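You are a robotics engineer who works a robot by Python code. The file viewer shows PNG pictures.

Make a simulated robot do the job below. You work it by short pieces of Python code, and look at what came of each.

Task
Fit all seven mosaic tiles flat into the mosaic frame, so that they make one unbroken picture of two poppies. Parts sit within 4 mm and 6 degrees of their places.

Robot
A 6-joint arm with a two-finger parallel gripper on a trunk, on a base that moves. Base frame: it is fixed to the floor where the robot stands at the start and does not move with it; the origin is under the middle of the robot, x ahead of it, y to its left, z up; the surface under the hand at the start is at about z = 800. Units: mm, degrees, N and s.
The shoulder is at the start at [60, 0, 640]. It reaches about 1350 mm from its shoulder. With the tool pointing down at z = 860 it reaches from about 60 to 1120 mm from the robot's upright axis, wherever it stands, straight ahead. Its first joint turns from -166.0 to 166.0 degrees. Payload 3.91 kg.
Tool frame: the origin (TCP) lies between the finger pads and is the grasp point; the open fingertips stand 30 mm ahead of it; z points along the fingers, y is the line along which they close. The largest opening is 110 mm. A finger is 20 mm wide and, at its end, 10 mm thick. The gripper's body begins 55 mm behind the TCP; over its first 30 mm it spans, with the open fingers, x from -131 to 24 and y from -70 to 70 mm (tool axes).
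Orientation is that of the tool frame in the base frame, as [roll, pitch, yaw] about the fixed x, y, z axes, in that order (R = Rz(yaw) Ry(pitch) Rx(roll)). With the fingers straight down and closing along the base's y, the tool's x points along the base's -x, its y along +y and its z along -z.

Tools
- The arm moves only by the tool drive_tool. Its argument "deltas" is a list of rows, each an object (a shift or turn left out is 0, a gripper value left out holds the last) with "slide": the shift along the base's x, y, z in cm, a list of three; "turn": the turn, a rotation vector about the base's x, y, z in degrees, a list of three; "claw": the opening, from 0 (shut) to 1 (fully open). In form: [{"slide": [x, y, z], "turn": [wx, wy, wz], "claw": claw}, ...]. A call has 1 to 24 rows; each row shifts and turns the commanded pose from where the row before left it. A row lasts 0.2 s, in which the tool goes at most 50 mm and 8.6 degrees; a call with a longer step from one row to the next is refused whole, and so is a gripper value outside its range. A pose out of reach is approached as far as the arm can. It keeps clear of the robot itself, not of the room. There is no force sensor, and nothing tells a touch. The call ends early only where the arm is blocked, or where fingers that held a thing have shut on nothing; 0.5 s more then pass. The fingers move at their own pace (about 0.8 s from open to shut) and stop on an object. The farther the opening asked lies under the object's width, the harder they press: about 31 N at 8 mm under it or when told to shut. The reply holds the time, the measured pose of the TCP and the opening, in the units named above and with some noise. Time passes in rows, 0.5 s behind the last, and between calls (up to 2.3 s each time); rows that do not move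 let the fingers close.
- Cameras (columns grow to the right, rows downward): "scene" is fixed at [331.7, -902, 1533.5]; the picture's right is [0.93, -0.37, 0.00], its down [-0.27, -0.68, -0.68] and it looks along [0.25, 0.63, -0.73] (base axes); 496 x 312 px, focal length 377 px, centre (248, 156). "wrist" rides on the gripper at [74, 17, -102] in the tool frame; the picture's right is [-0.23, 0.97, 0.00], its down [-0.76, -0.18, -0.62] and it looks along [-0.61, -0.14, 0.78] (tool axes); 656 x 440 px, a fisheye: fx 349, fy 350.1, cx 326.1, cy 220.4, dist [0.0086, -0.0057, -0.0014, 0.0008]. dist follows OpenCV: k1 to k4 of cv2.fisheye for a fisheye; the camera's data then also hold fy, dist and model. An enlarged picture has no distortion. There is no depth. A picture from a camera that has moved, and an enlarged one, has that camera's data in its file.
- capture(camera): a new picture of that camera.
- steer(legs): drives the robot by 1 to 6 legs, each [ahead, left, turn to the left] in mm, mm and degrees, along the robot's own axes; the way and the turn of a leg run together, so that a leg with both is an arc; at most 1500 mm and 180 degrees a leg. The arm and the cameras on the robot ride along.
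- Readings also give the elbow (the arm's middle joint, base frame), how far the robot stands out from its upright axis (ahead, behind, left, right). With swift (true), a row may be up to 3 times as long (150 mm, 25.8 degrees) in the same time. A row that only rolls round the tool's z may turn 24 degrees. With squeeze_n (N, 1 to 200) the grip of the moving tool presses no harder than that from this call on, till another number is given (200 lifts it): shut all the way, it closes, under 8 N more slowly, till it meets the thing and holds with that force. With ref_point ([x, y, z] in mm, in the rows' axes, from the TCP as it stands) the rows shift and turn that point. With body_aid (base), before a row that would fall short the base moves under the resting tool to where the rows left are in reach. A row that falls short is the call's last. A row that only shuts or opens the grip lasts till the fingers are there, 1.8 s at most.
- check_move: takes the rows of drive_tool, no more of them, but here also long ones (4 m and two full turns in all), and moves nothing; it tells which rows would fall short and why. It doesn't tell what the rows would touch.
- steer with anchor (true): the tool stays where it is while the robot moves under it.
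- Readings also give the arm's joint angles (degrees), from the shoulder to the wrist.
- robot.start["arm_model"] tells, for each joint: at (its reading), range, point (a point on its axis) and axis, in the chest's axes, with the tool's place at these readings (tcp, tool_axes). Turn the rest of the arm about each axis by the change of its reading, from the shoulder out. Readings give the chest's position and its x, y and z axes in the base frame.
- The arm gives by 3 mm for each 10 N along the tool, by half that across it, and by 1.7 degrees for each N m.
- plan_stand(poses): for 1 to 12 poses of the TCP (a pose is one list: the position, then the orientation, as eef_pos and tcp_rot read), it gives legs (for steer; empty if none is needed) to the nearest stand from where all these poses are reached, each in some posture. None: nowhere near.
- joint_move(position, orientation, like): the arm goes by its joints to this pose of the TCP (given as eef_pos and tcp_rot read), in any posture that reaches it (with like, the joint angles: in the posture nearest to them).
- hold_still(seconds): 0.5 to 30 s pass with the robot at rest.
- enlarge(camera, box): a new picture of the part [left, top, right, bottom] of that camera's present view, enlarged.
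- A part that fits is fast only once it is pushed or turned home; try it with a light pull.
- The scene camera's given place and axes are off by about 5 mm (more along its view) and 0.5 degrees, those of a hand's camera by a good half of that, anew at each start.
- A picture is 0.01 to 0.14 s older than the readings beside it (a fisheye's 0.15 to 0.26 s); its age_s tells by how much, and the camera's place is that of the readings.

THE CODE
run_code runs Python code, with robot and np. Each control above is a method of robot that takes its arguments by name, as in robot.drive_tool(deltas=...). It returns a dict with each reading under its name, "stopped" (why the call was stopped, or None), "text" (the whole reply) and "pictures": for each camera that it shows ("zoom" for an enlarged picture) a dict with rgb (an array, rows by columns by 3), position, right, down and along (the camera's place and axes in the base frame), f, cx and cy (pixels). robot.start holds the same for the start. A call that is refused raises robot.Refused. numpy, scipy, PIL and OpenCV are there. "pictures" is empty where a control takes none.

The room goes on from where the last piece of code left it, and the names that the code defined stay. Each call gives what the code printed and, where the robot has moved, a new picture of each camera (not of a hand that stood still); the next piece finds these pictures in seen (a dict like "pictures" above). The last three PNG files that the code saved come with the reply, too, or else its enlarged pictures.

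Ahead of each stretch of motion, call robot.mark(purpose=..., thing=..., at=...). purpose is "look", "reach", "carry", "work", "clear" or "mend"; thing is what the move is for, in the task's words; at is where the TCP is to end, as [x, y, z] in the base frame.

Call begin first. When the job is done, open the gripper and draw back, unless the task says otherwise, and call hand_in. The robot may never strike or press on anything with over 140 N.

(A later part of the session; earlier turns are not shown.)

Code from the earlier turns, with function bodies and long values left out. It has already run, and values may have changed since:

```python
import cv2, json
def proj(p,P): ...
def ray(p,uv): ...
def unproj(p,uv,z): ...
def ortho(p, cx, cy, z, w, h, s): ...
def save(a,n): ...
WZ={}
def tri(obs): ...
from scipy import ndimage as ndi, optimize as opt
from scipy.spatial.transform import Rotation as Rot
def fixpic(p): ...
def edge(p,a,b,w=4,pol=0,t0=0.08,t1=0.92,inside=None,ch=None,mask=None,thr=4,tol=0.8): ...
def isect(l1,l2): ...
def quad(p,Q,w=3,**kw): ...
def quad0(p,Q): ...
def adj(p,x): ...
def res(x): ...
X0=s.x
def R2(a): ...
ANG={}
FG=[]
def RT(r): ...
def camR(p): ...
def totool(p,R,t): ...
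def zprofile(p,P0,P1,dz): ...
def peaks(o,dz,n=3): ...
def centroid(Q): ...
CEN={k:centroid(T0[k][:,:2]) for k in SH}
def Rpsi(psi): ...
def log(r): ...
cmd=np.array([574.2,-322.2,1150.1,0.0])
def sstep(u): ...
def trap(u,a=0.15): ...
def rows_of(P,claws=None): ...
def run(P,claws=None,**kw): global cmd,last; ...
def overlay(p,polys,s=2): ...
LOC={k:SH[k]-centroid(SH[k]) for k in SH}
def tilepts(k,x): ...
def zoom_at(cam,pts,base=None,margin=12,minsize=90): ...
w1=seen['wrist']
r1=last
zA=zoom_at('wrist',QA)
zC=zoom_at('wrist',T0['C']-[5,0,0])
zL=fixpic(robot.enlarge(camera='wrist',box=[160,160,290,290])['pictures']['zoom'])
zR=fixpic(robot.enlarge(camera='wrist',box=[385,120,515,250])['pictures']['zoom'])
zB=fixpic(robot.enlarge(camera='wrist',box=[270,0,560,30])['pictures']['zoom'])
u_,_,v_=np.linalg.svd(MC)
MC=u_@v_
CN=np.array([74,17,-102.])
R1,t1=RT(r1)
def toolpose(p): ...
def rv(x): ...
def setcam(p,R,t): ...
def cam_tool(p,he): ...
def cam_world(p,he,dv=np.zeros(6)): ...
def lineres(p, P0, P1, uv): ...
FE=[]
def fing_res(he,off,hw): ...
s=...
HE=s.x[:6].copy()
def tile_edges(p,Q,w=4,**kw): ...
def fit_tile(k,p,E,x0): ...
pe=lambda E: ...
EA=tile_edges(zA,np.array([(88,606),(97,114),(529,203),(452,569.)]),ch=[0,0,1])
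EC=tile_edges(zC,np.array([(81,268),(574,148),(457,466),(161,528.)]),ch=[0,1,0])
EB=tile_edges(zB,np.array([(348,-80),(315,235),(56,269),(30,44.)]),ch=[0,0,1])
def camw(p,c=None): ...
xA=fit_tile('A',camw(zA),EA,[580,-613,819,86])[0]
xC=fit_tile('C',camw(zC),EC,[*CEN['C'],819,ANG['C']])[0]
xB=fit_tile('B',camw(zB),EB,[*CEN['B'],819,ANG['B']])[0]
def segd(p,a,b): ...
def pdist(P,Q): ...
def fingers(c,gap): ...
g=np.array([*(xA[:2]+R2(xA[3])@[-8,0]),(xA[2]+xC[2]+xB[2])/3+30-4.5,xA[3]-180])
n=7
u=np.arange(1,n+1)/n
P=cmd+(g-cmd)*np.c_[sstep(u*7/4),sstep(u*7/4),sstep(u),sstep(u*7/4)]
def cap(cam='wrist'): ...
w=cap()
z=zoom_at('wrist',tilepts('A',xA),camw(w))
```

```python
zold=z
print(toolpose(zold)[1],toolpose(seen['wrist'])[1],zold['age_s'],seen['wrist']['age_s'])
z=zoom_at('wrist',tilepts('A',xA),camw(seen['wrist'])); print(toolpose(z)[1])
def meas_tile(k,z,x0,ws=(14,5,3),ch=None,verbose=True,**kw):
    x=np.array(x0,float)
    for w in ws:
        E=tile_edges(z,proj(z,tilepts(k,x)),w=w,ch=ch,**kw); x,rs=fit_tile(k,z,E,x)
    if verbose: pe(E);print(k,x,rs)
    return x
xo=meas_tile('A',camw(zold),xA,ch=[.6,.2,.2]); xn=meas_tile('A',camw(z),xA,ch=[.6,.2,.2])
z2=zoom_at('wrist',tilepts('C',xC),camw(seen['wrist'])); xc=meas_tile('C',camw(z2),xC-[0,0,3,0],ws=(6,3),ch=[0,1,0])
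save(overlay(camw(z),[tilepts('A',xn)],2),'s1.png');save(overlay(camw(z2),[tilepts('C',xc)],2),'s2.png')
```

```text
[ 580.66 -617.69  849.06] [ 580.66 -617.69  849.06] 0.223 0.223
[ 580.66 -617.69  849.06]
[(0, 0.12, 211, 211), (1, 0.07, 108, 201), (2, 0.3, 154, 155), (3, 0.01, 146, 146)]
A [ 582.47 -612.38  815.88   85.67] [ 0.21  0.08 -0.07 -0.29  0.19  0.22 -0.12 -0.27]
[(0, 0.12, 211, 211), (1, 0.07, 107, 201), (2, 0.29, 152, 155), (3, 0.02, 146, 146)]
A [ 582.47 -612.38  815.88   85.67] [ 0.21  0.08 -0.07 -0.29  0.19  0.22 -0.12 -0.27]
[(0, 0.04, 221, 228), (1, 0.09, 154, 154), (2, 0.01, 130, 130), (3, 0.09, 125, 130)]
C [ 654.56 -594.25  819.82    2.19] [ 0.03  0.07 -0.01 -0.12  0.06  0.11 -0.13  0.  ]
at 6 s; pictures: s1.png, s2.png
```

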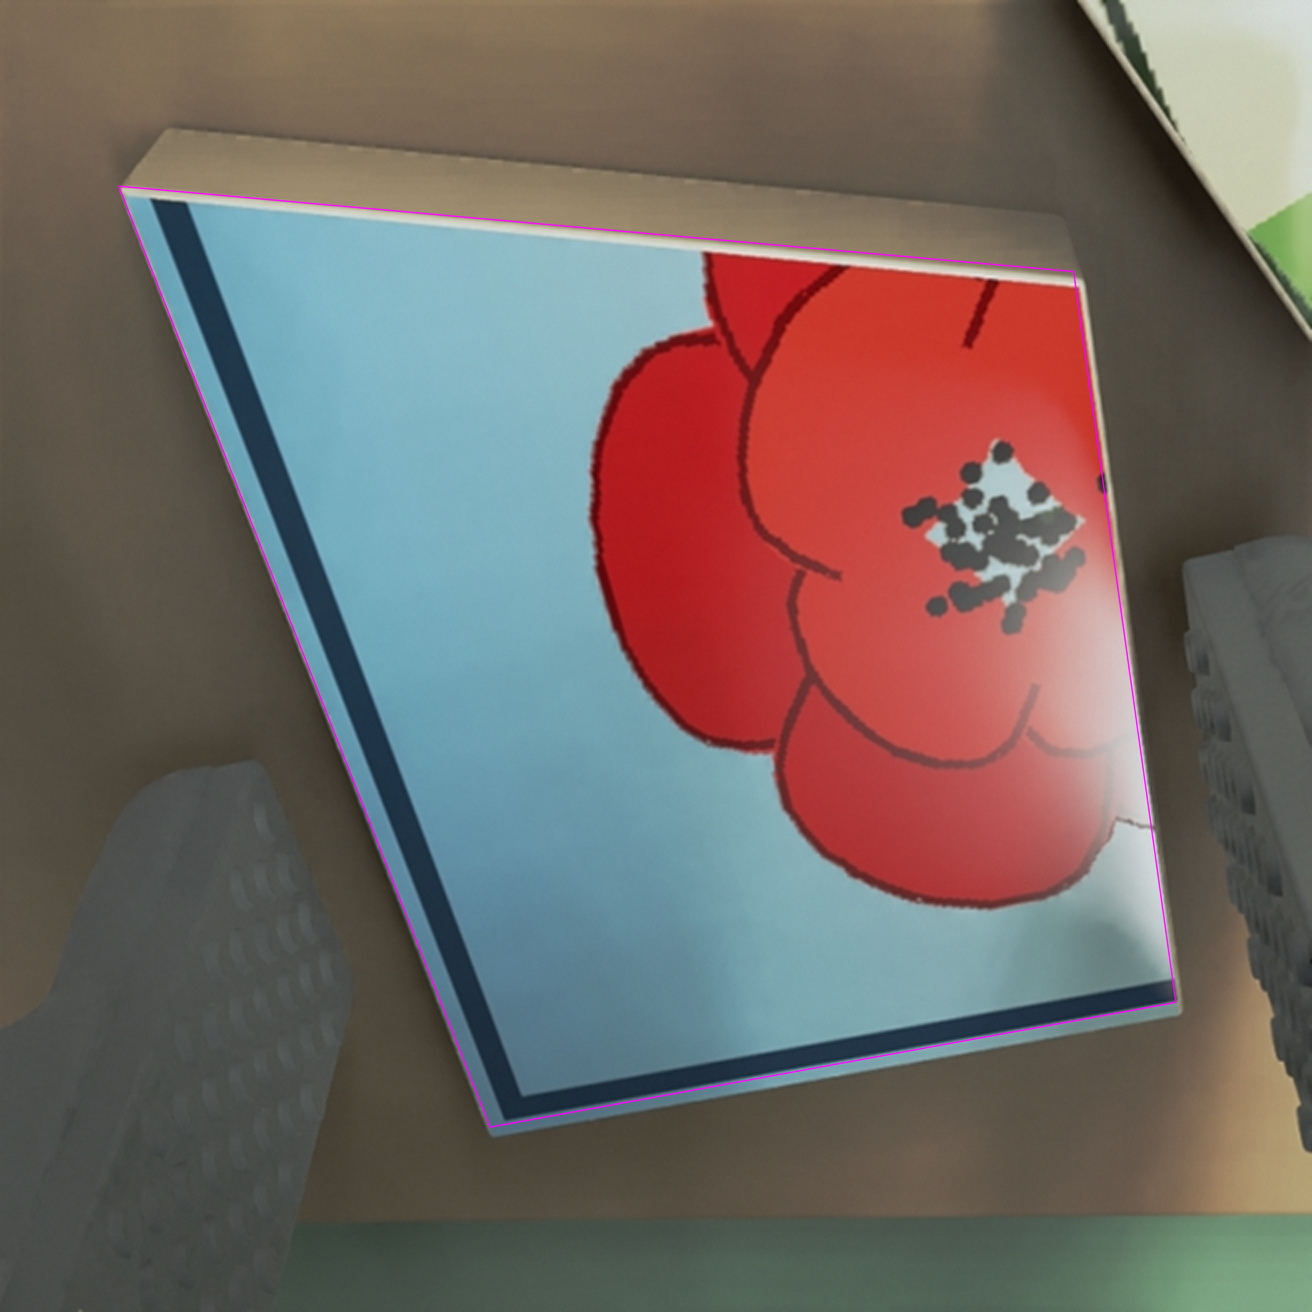

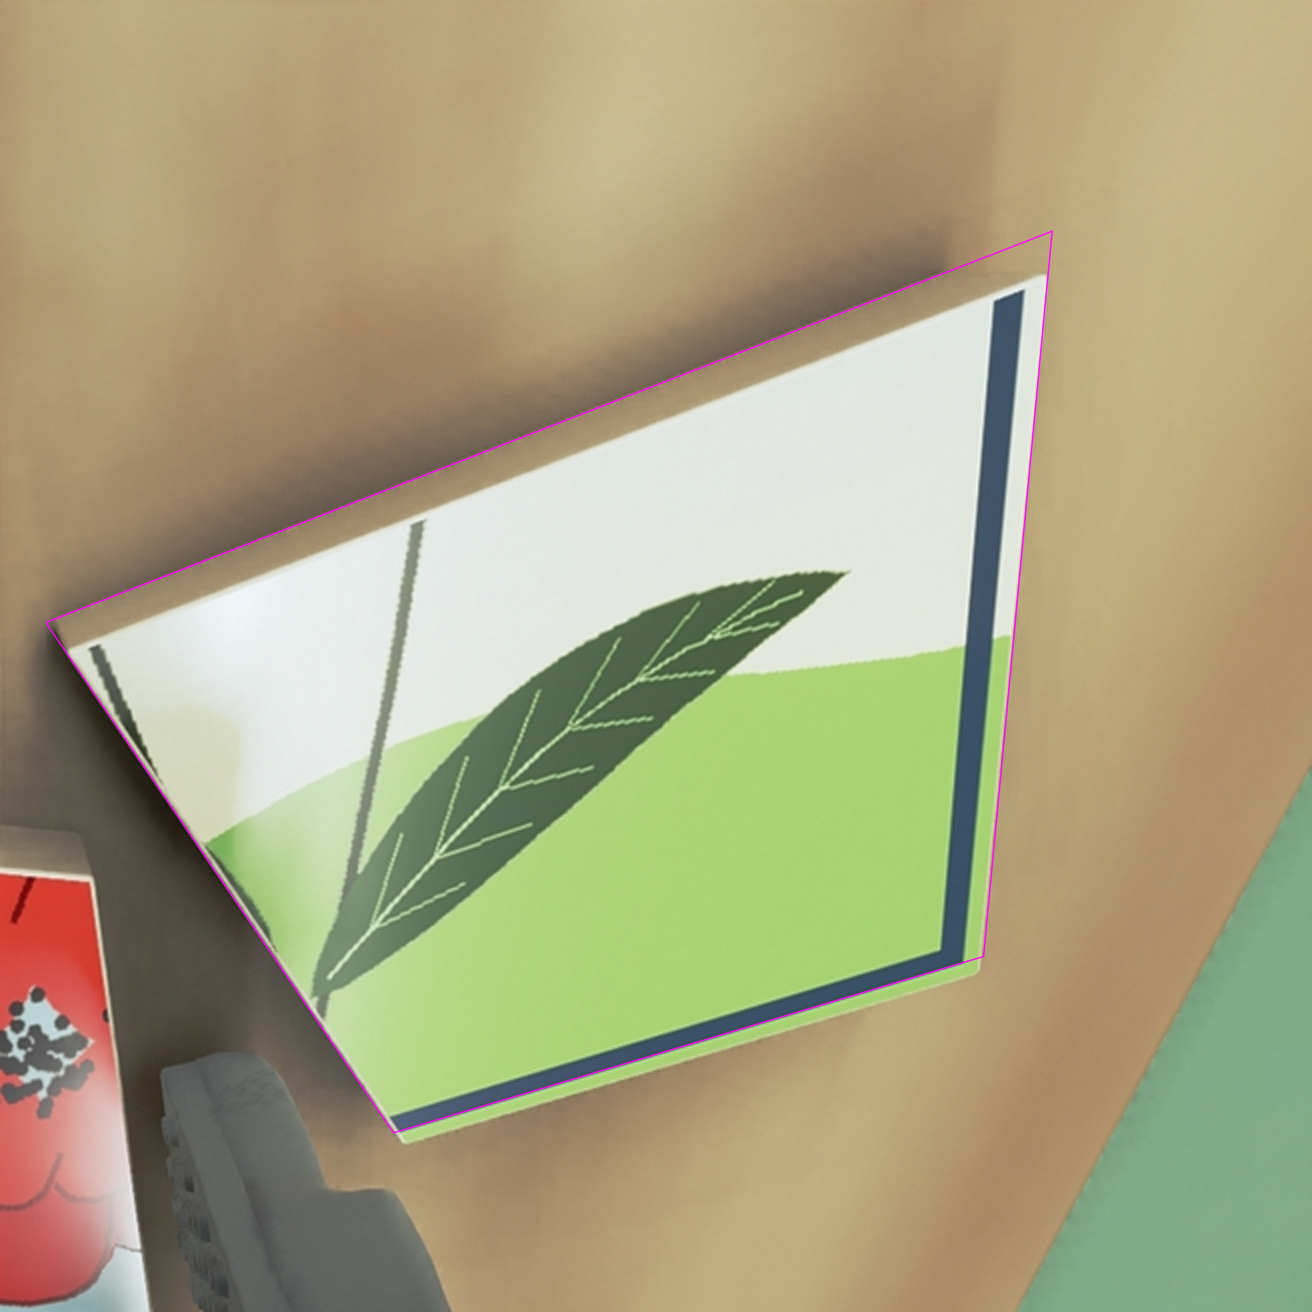

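```python
zold=z
r=robot.hold_still(seconds=0.5); print(r['text'])
w=cap(); z=zoom_at('wrist',tilepts('A',xA),camw(seen['wrist'])); print(toolpose(z)[1],z['age_s'],z['f'],zold['f'],z['cx'],zold['cx'])
def tile_edges(p,Q,w=4,pol=1,**kw):
    c=Q.mean(0);o=[]
    for i in range(4):
        e=edge(p,Q[i],Q[(i+1)%4],w=w,pol=pol,inside=c,**kw)
        if e is not None: o.append((i,e))
    return o
xo=meas_tile('A',camw(zold),[582.5,-611,818,85.7],ws=(8,3),ch=[.6,.2,.2]); xn=meas_tile('A',camw(z),[582.5,-611,819,85.7],ws=(8,3),ch=[.6,.2,.2])
save(np.hstack([overlay(camw(zold),[tilepts('A',xo)],1),overlay(camw(z),[tilepts('A',xo)],1)]),'s1.png')
save(overlay(camw(z),[tilepts('A',xn)],2),'s2.png')
```

```text
time: 6.3
eef_pos: [581.8, -615.5, 849.4]
tcp_rot: [-179.9, -0.1, 85.9]
finger_gap: 61.9
joint angles: [49.9, 22.1, 0.0, 84.6, 0.1, 73.1, 44.1]
elbow: [232.3, -204.9, 1173.2]
robot x, y, heading: [0.7, 3.0, 0.1]
stands out: [648.0, 305.0, 305.0, 753.0]
chest position: [62.2, -0.4, 639.0]
chest axes: [[1.0, 0.0, -0.0034], [0.0, 1.0, 0.003], [0.0034, -0.003, 1.0]]
[ 580.65 -617.69  848.86] 0.233 1107.3 1107.3 380.8 380.8
[(0, 0.12, 215, 215), (1, 0.08, 204, 204), (2, 0.43, 149, 156), (3, 0.05, 148, 148)]
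A [ 582.8  -612.24  817.54   85.33] [-0.14  0.03  0.04  0.03  0.03 -0.16  0.02  0.07]
[(0, 0.13, 216, 216), (1, 0.07, 206, 206), (2, 0.41, 152, 157), (3, 0.04, 149, 149)]
A [ 582.72 -612.34  819.23   85.33] [-0.14  0.03  0.04  0.03  0.03 -0.16  0.01  0.07]
at 6 s; pictures: scene, wrist, s1.png, s2.png
```

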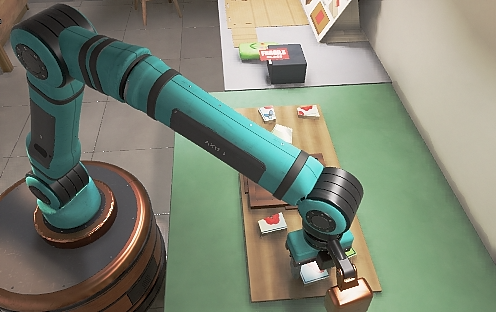

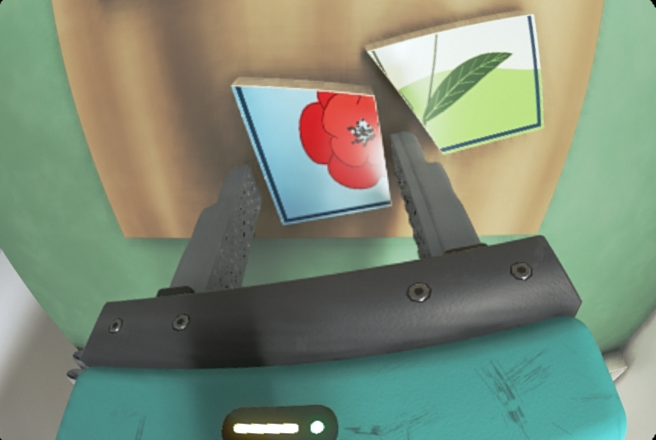

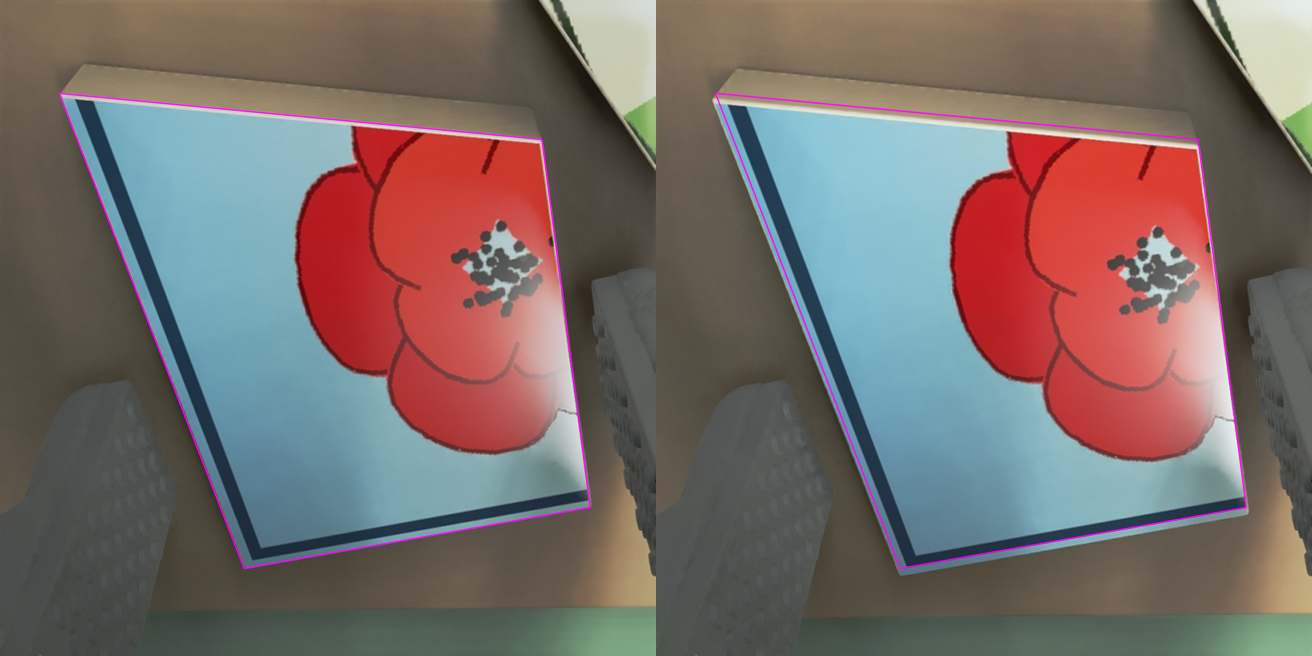

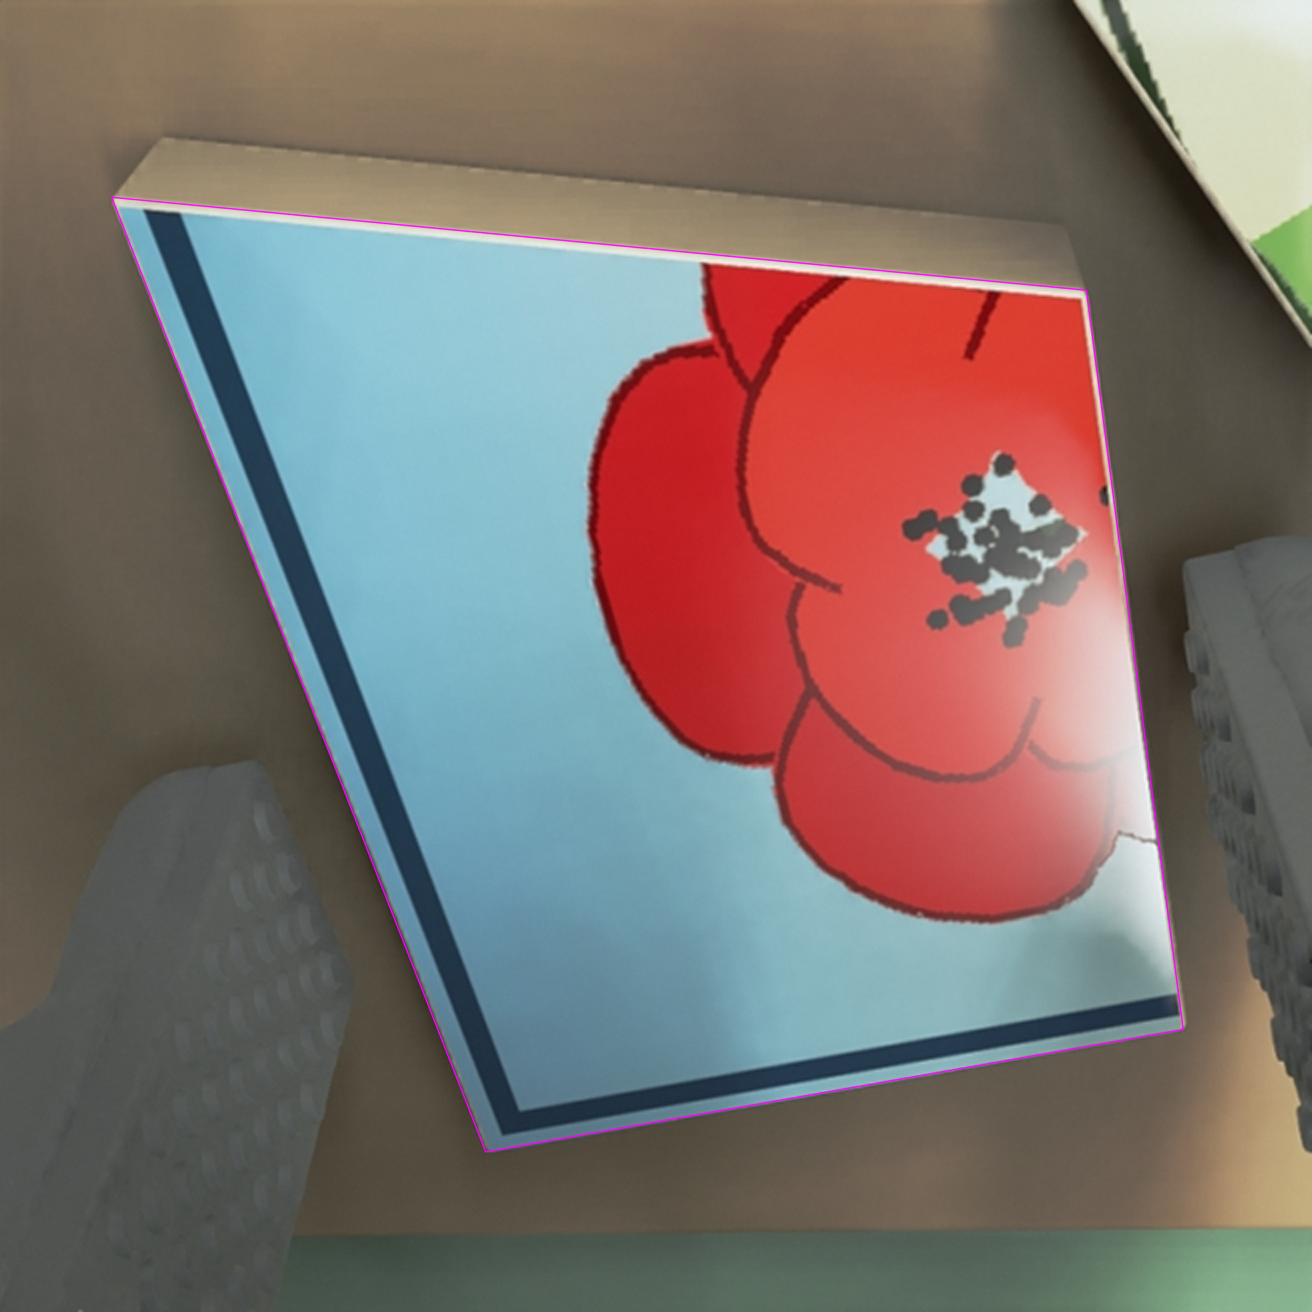

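```python
w2=seen['wrist']; zA2=z
zC2=zoom_at('wrist',tilepts('C',xC),camw(w2))
xc=meas_tile('C',camw(zC2),[655,-596.3,820,2.2],ws=(8,3),ch=[0,1,0])
save(overlay(camw(zC2),[tilepts('C',xc)],2),'s1.png')
g1=np.array([514.95,-588.57,889,-88.5])
def rect_tile(p,x,s=8,W=90,H=70):
    X,Y=np.meshgrid((np.arange(W*s)-(W*s-1)/2)/s,-(np.arange(H*s)-(H*s-1)/2)/s)
    P=np.stack([X,Y],-1)@R2(x[3]).T+x[:2]
    uv=proj(p,np.dstack([P,np.full_like(X,x[2])])).astype(np.float32)
    return cv2.remap(p['rgb'],uv[...,0],uv[...,1],cv2.INTER_CUBIC)
a=[rect_tile(adj(WZ['A'],X0[6:12]),np.r_[CEN['A'],X0[12],ANG['A']]),rect_tile(camw(zA,g1),xA),rect_tile(camw(zA2),xn)]
c=[rect_tile(adj(WZ['C'],X0[6:12]),np.r_[CEN['C'],X0[12],ANG['C']]),rect_tile(camw(zC,g1),xC),rect_tile(camw(zC2),xc)]
save(np.hstack([np.vstack(a),np.vstack(c)]),'s2.png')
def ecc(a,b,k,s=8,W=90,H=70,mask2=None):
    f=lambda im:(lambda g:(ndi.gaussian_filter(g,1.5)-ndi.gaussian_filter(g,5)).astype(np.float32))(im[...,1].astype(float)+im[...,0])
    m=np.zeros(a.shape[:2],np.uint8); q=LOC[k]
    cv2.fillPoly(m,[np.round(np.c_[q[:,0]*s+W*s/2,H*s/2-q[:,1]*s]).astype(np.int32)],1); m=cv2.erode(m,np.ones((15,15),np.uint8))
    if mask2 is not None: m=m*mask2
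    cc,M=cv2.findTransformECC(f(a),f(b),np.eye(2,3,dtype=np.float32),cv2.MOTION_AFFINE,(3,200,1e-6),m.astype(np.uint8),1)
    c0=np.array([W*s/2,H*s/2]); return round(cc,3),(M[:,:2]-np.eye(2)).ravel()*100,(M[:,:2]@c0+M[:,2]-c0)/s
print(ecc(a[0],a[2],'A'));print(ecc(c[0],c[2],'C'));print(ecc(c[0],c[1],'C'));print(ecc(c[1],c[2],'C'))
print(np.linalg.norm(xA[:2]-xC[:2]),np.linalg.norm(xn[:2]-xc[:2]))
```

```text
[(0, 0.03, 224, 224), (1, 0.09, 150, 150), (2, 0.04, 128, 128), (3, 0.07, 127, 127)]
C [ 655.61 -597.08  819.57    2.23] [ 0.    0.01  0.05 -0.07  0.01  0.01 -0.06  0.04]
(0.905, array([ 0.46,  0.18, -0.24,  0.42]), array([ 0.07, -0.  ]))
(0.972, array([ 0.34, -0.03,  0.02,  0.3 ]), array([-0.05, -0.13]))
(0.987, array([0.16, 0.22, 0.04, 0.3 ]), array([ 0.09, -0.1 ]))
(0.987, array([ 0.18, -0.26, -0.02,  0.01]), array([-0.14, -0.03]))
74.08888772421919 74.4724643306678
at 6 s; pictures: s1.png, s2.png
```

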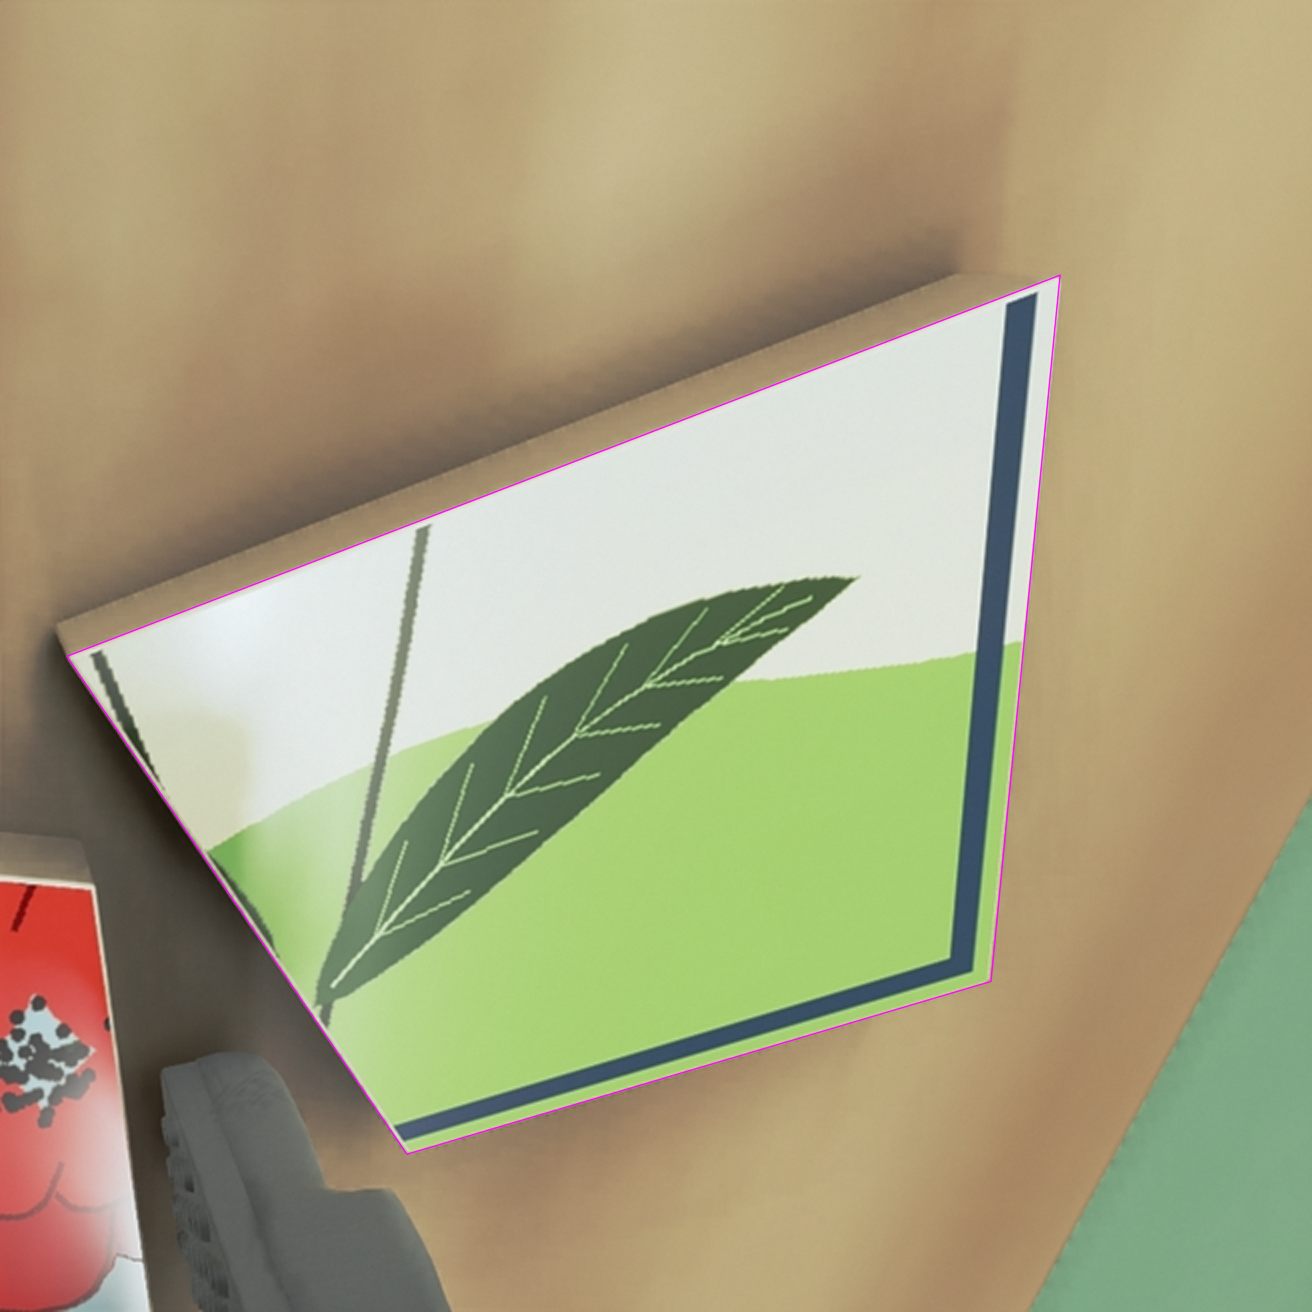

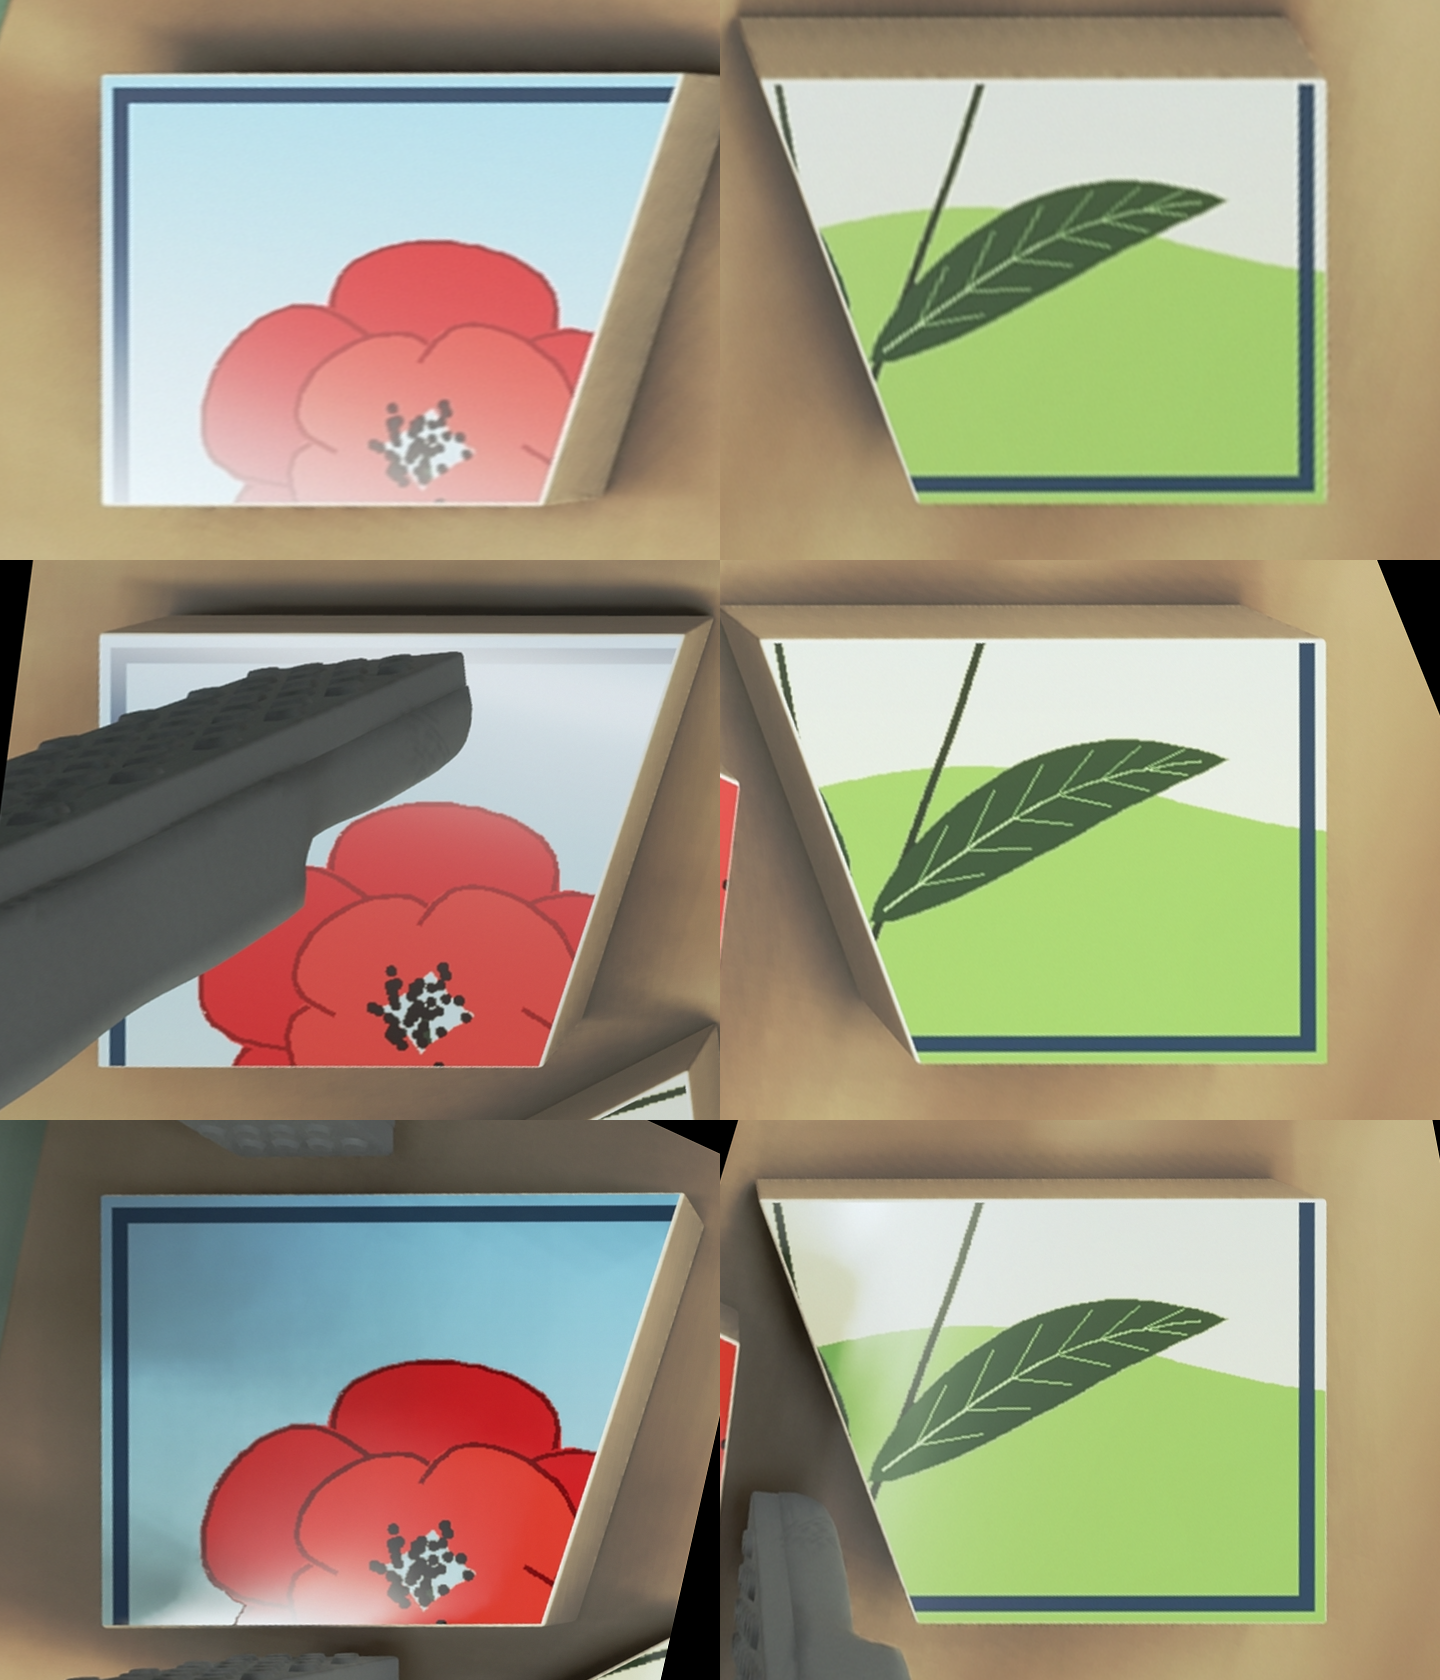

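```python
g=cmd+[-0.4,-0.6,-2.3,-0.3]
robot.mark(purpose='reach',thing='mosaic tile with the big poppy (top left)',at=[float(v) for v in g[:3]])
r=run([g,g],[None,0.0],squeeze_n=15)
w=cap(); print(toolpose(w)[1])
zA3=zoom_at('wrist',tilepts('A',xn),camw(w)); xa3=meas_tile('A',camw(zA3),xn,ws=(8,3),ch=[.6,.2,.2])
zC3=zoom_at('wrist',tilepts('C',xc),camw(w)); xc3=meas_tile('C',camw(zC3),xc,ws=(8,3),ch=[0,1,0])
def fing_zooms(gap):
    o=[]
    for s in (-1,1): o.append(zoom_at('wrist',np.array([[0,s*gap/2,24.]]),cam_tool(w1,HE),minsize=70))
    return o
fz=fing_zooms(r['finger_gap'])
save(np.hstack([f['rgb'] for f in fz]),'s1.png'); save(overlay(camw(zA3),[tilepts('A',xa3)],2),'s2.png')
```

```text
stopped None t 7.2 [581.6, -617.8, 846.1] [-179.9, -0.1, 85.4] 53.4 [49.9, 22.3, 0.0, 84.7, 0.1, 73.0, 44.6] cmd [ 582.53 -619.    845.41  -94.42]
[ 580.6  -618.71  846.71]
[(0, 0.36, 220, 220), (1, 0.09, 211, 211), (2, 0.4, 126, 160), (3, 0.04, 152, 152)]
A [ 581.51 -612.38  819.39   85.41] [-0.19  0.05  0.05  0.03  0.03 -0.18  0.02  0.06]
[(0, 0.04, 232, 232), (1, 0.08, 155, 155), (2, 0.04, 133, 133), (3, 0.09, 131, 131)]
C [ 655.13 -596.9   819.77    2.45] [ 0.    0.01  0.05 -0.07  0.01  0.01 -0.06  0.04]
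at 7 s; pictures: scene, wrist, s1.png, s2.png
```

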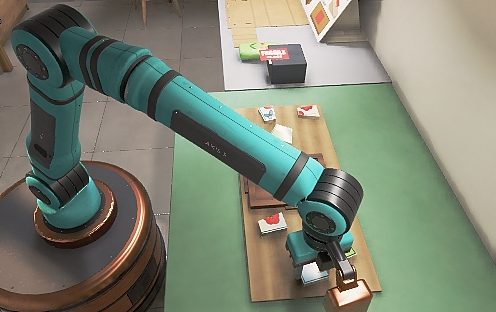

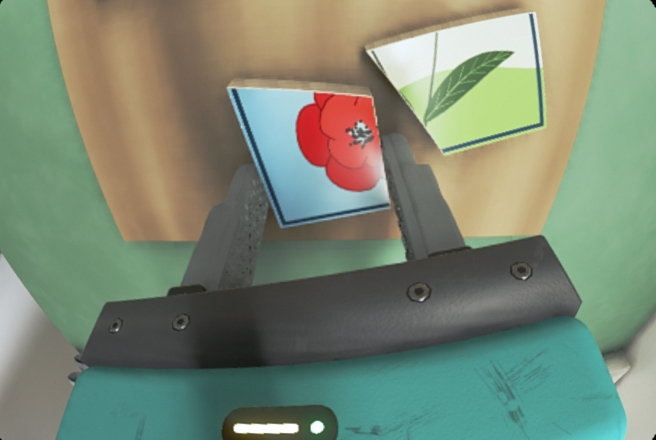

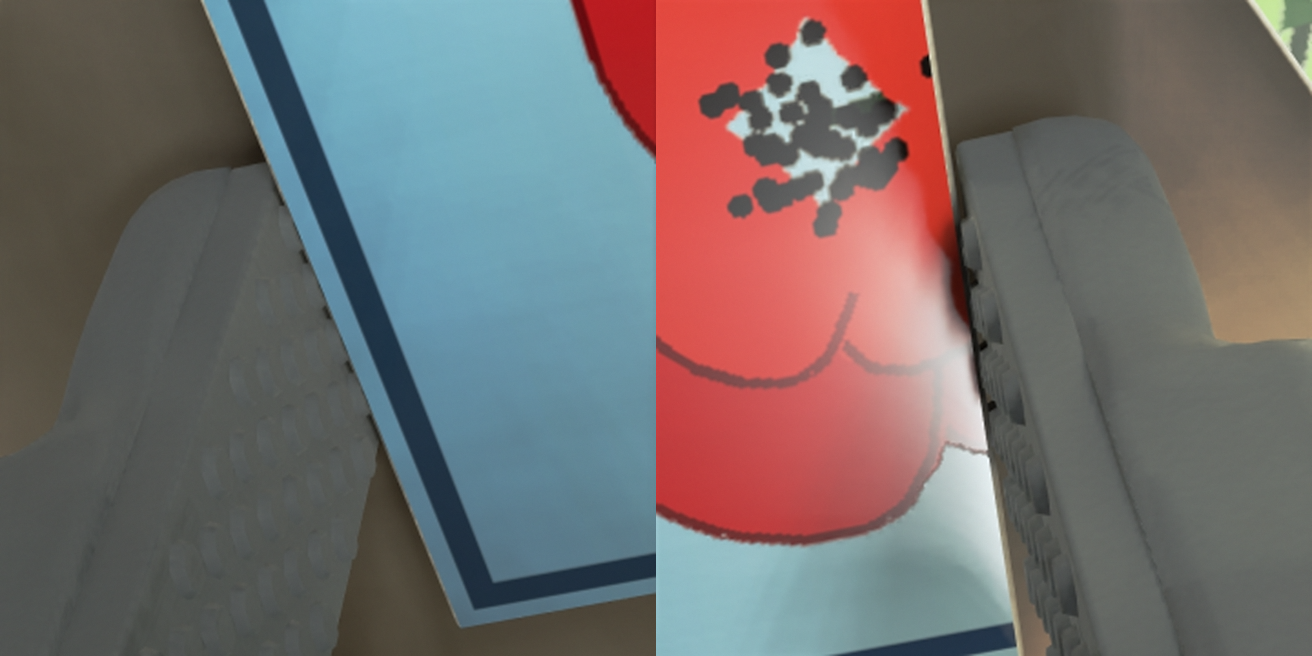

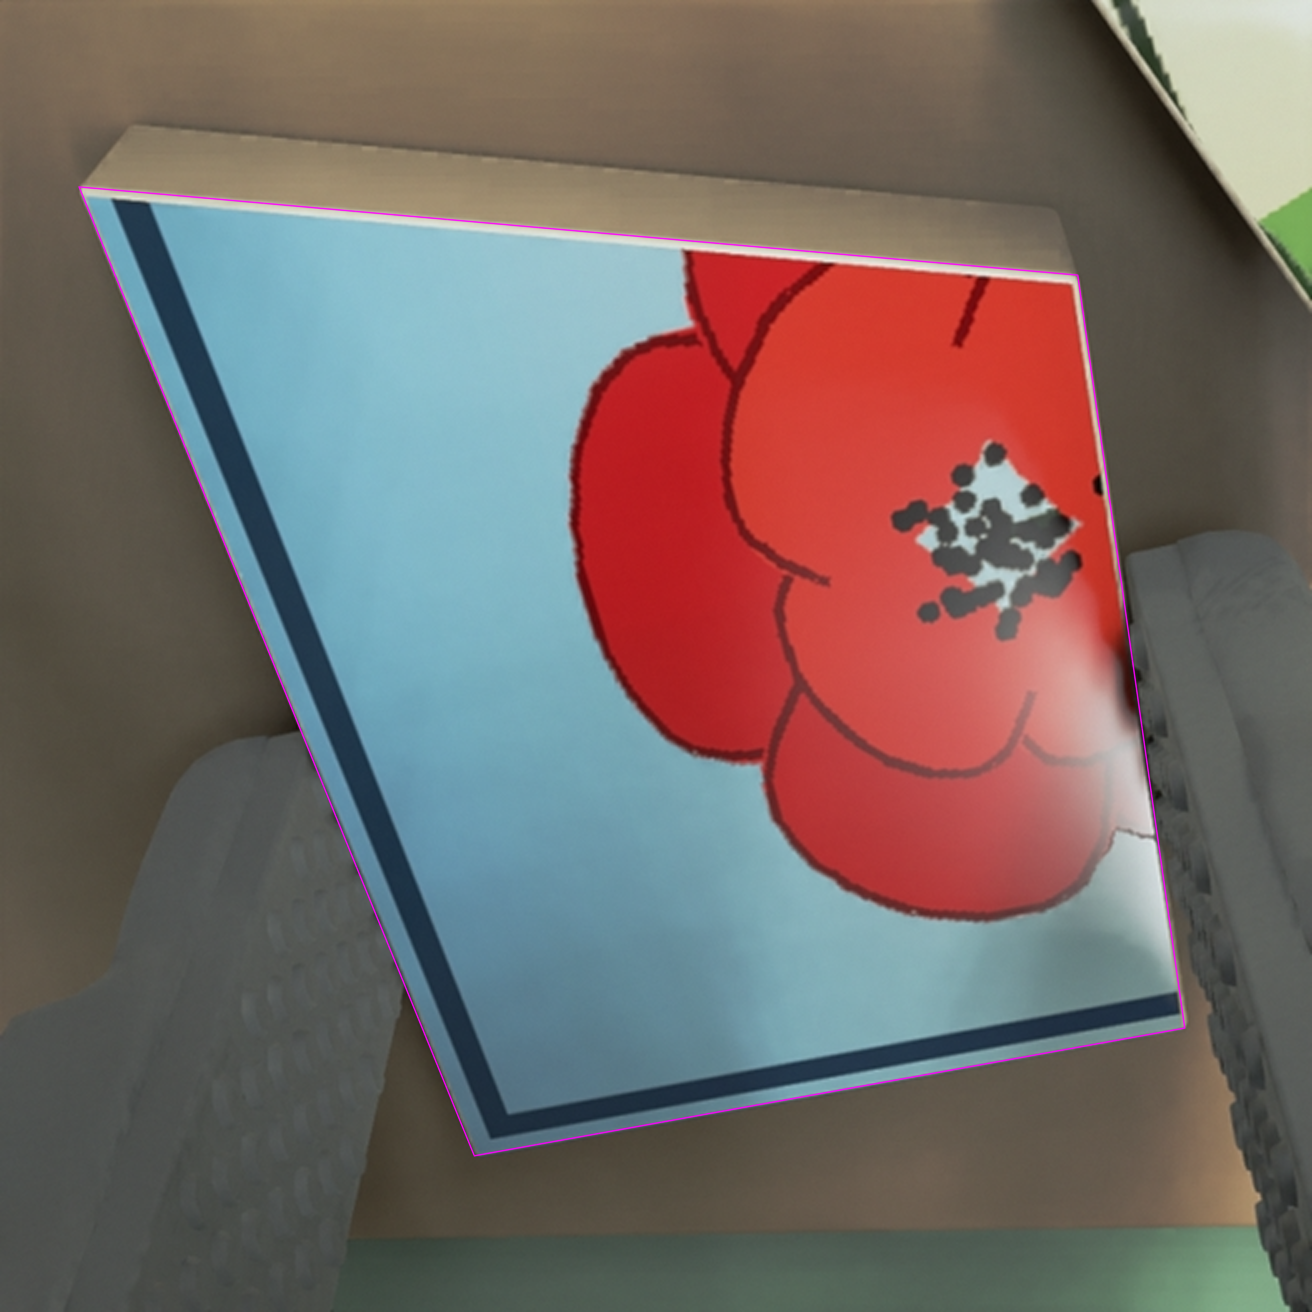

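```python
def padpoly(s,gap,off=0.58): y=s*(gap/2+off); return np.array([[9.67,y,30],[-9.67,y,30],[-9.67,y,0],[9.67,y,0.]])
save(overlay(cam_tool(fz[0],HE),[padpoly(-1,53.4)],2),'s1.png');save(overlay(cam_tool(fz[1],HE),[padpoly(1,53.4)],2),'s2.png')
save(overlay(cam_tool(zA2,HE),[padpoly(1,61.9),padpoly(-1,61.9)],2),'s3.png')
```

```text
at 7 s; pictures: s1.png, s2.png, s3.png
```

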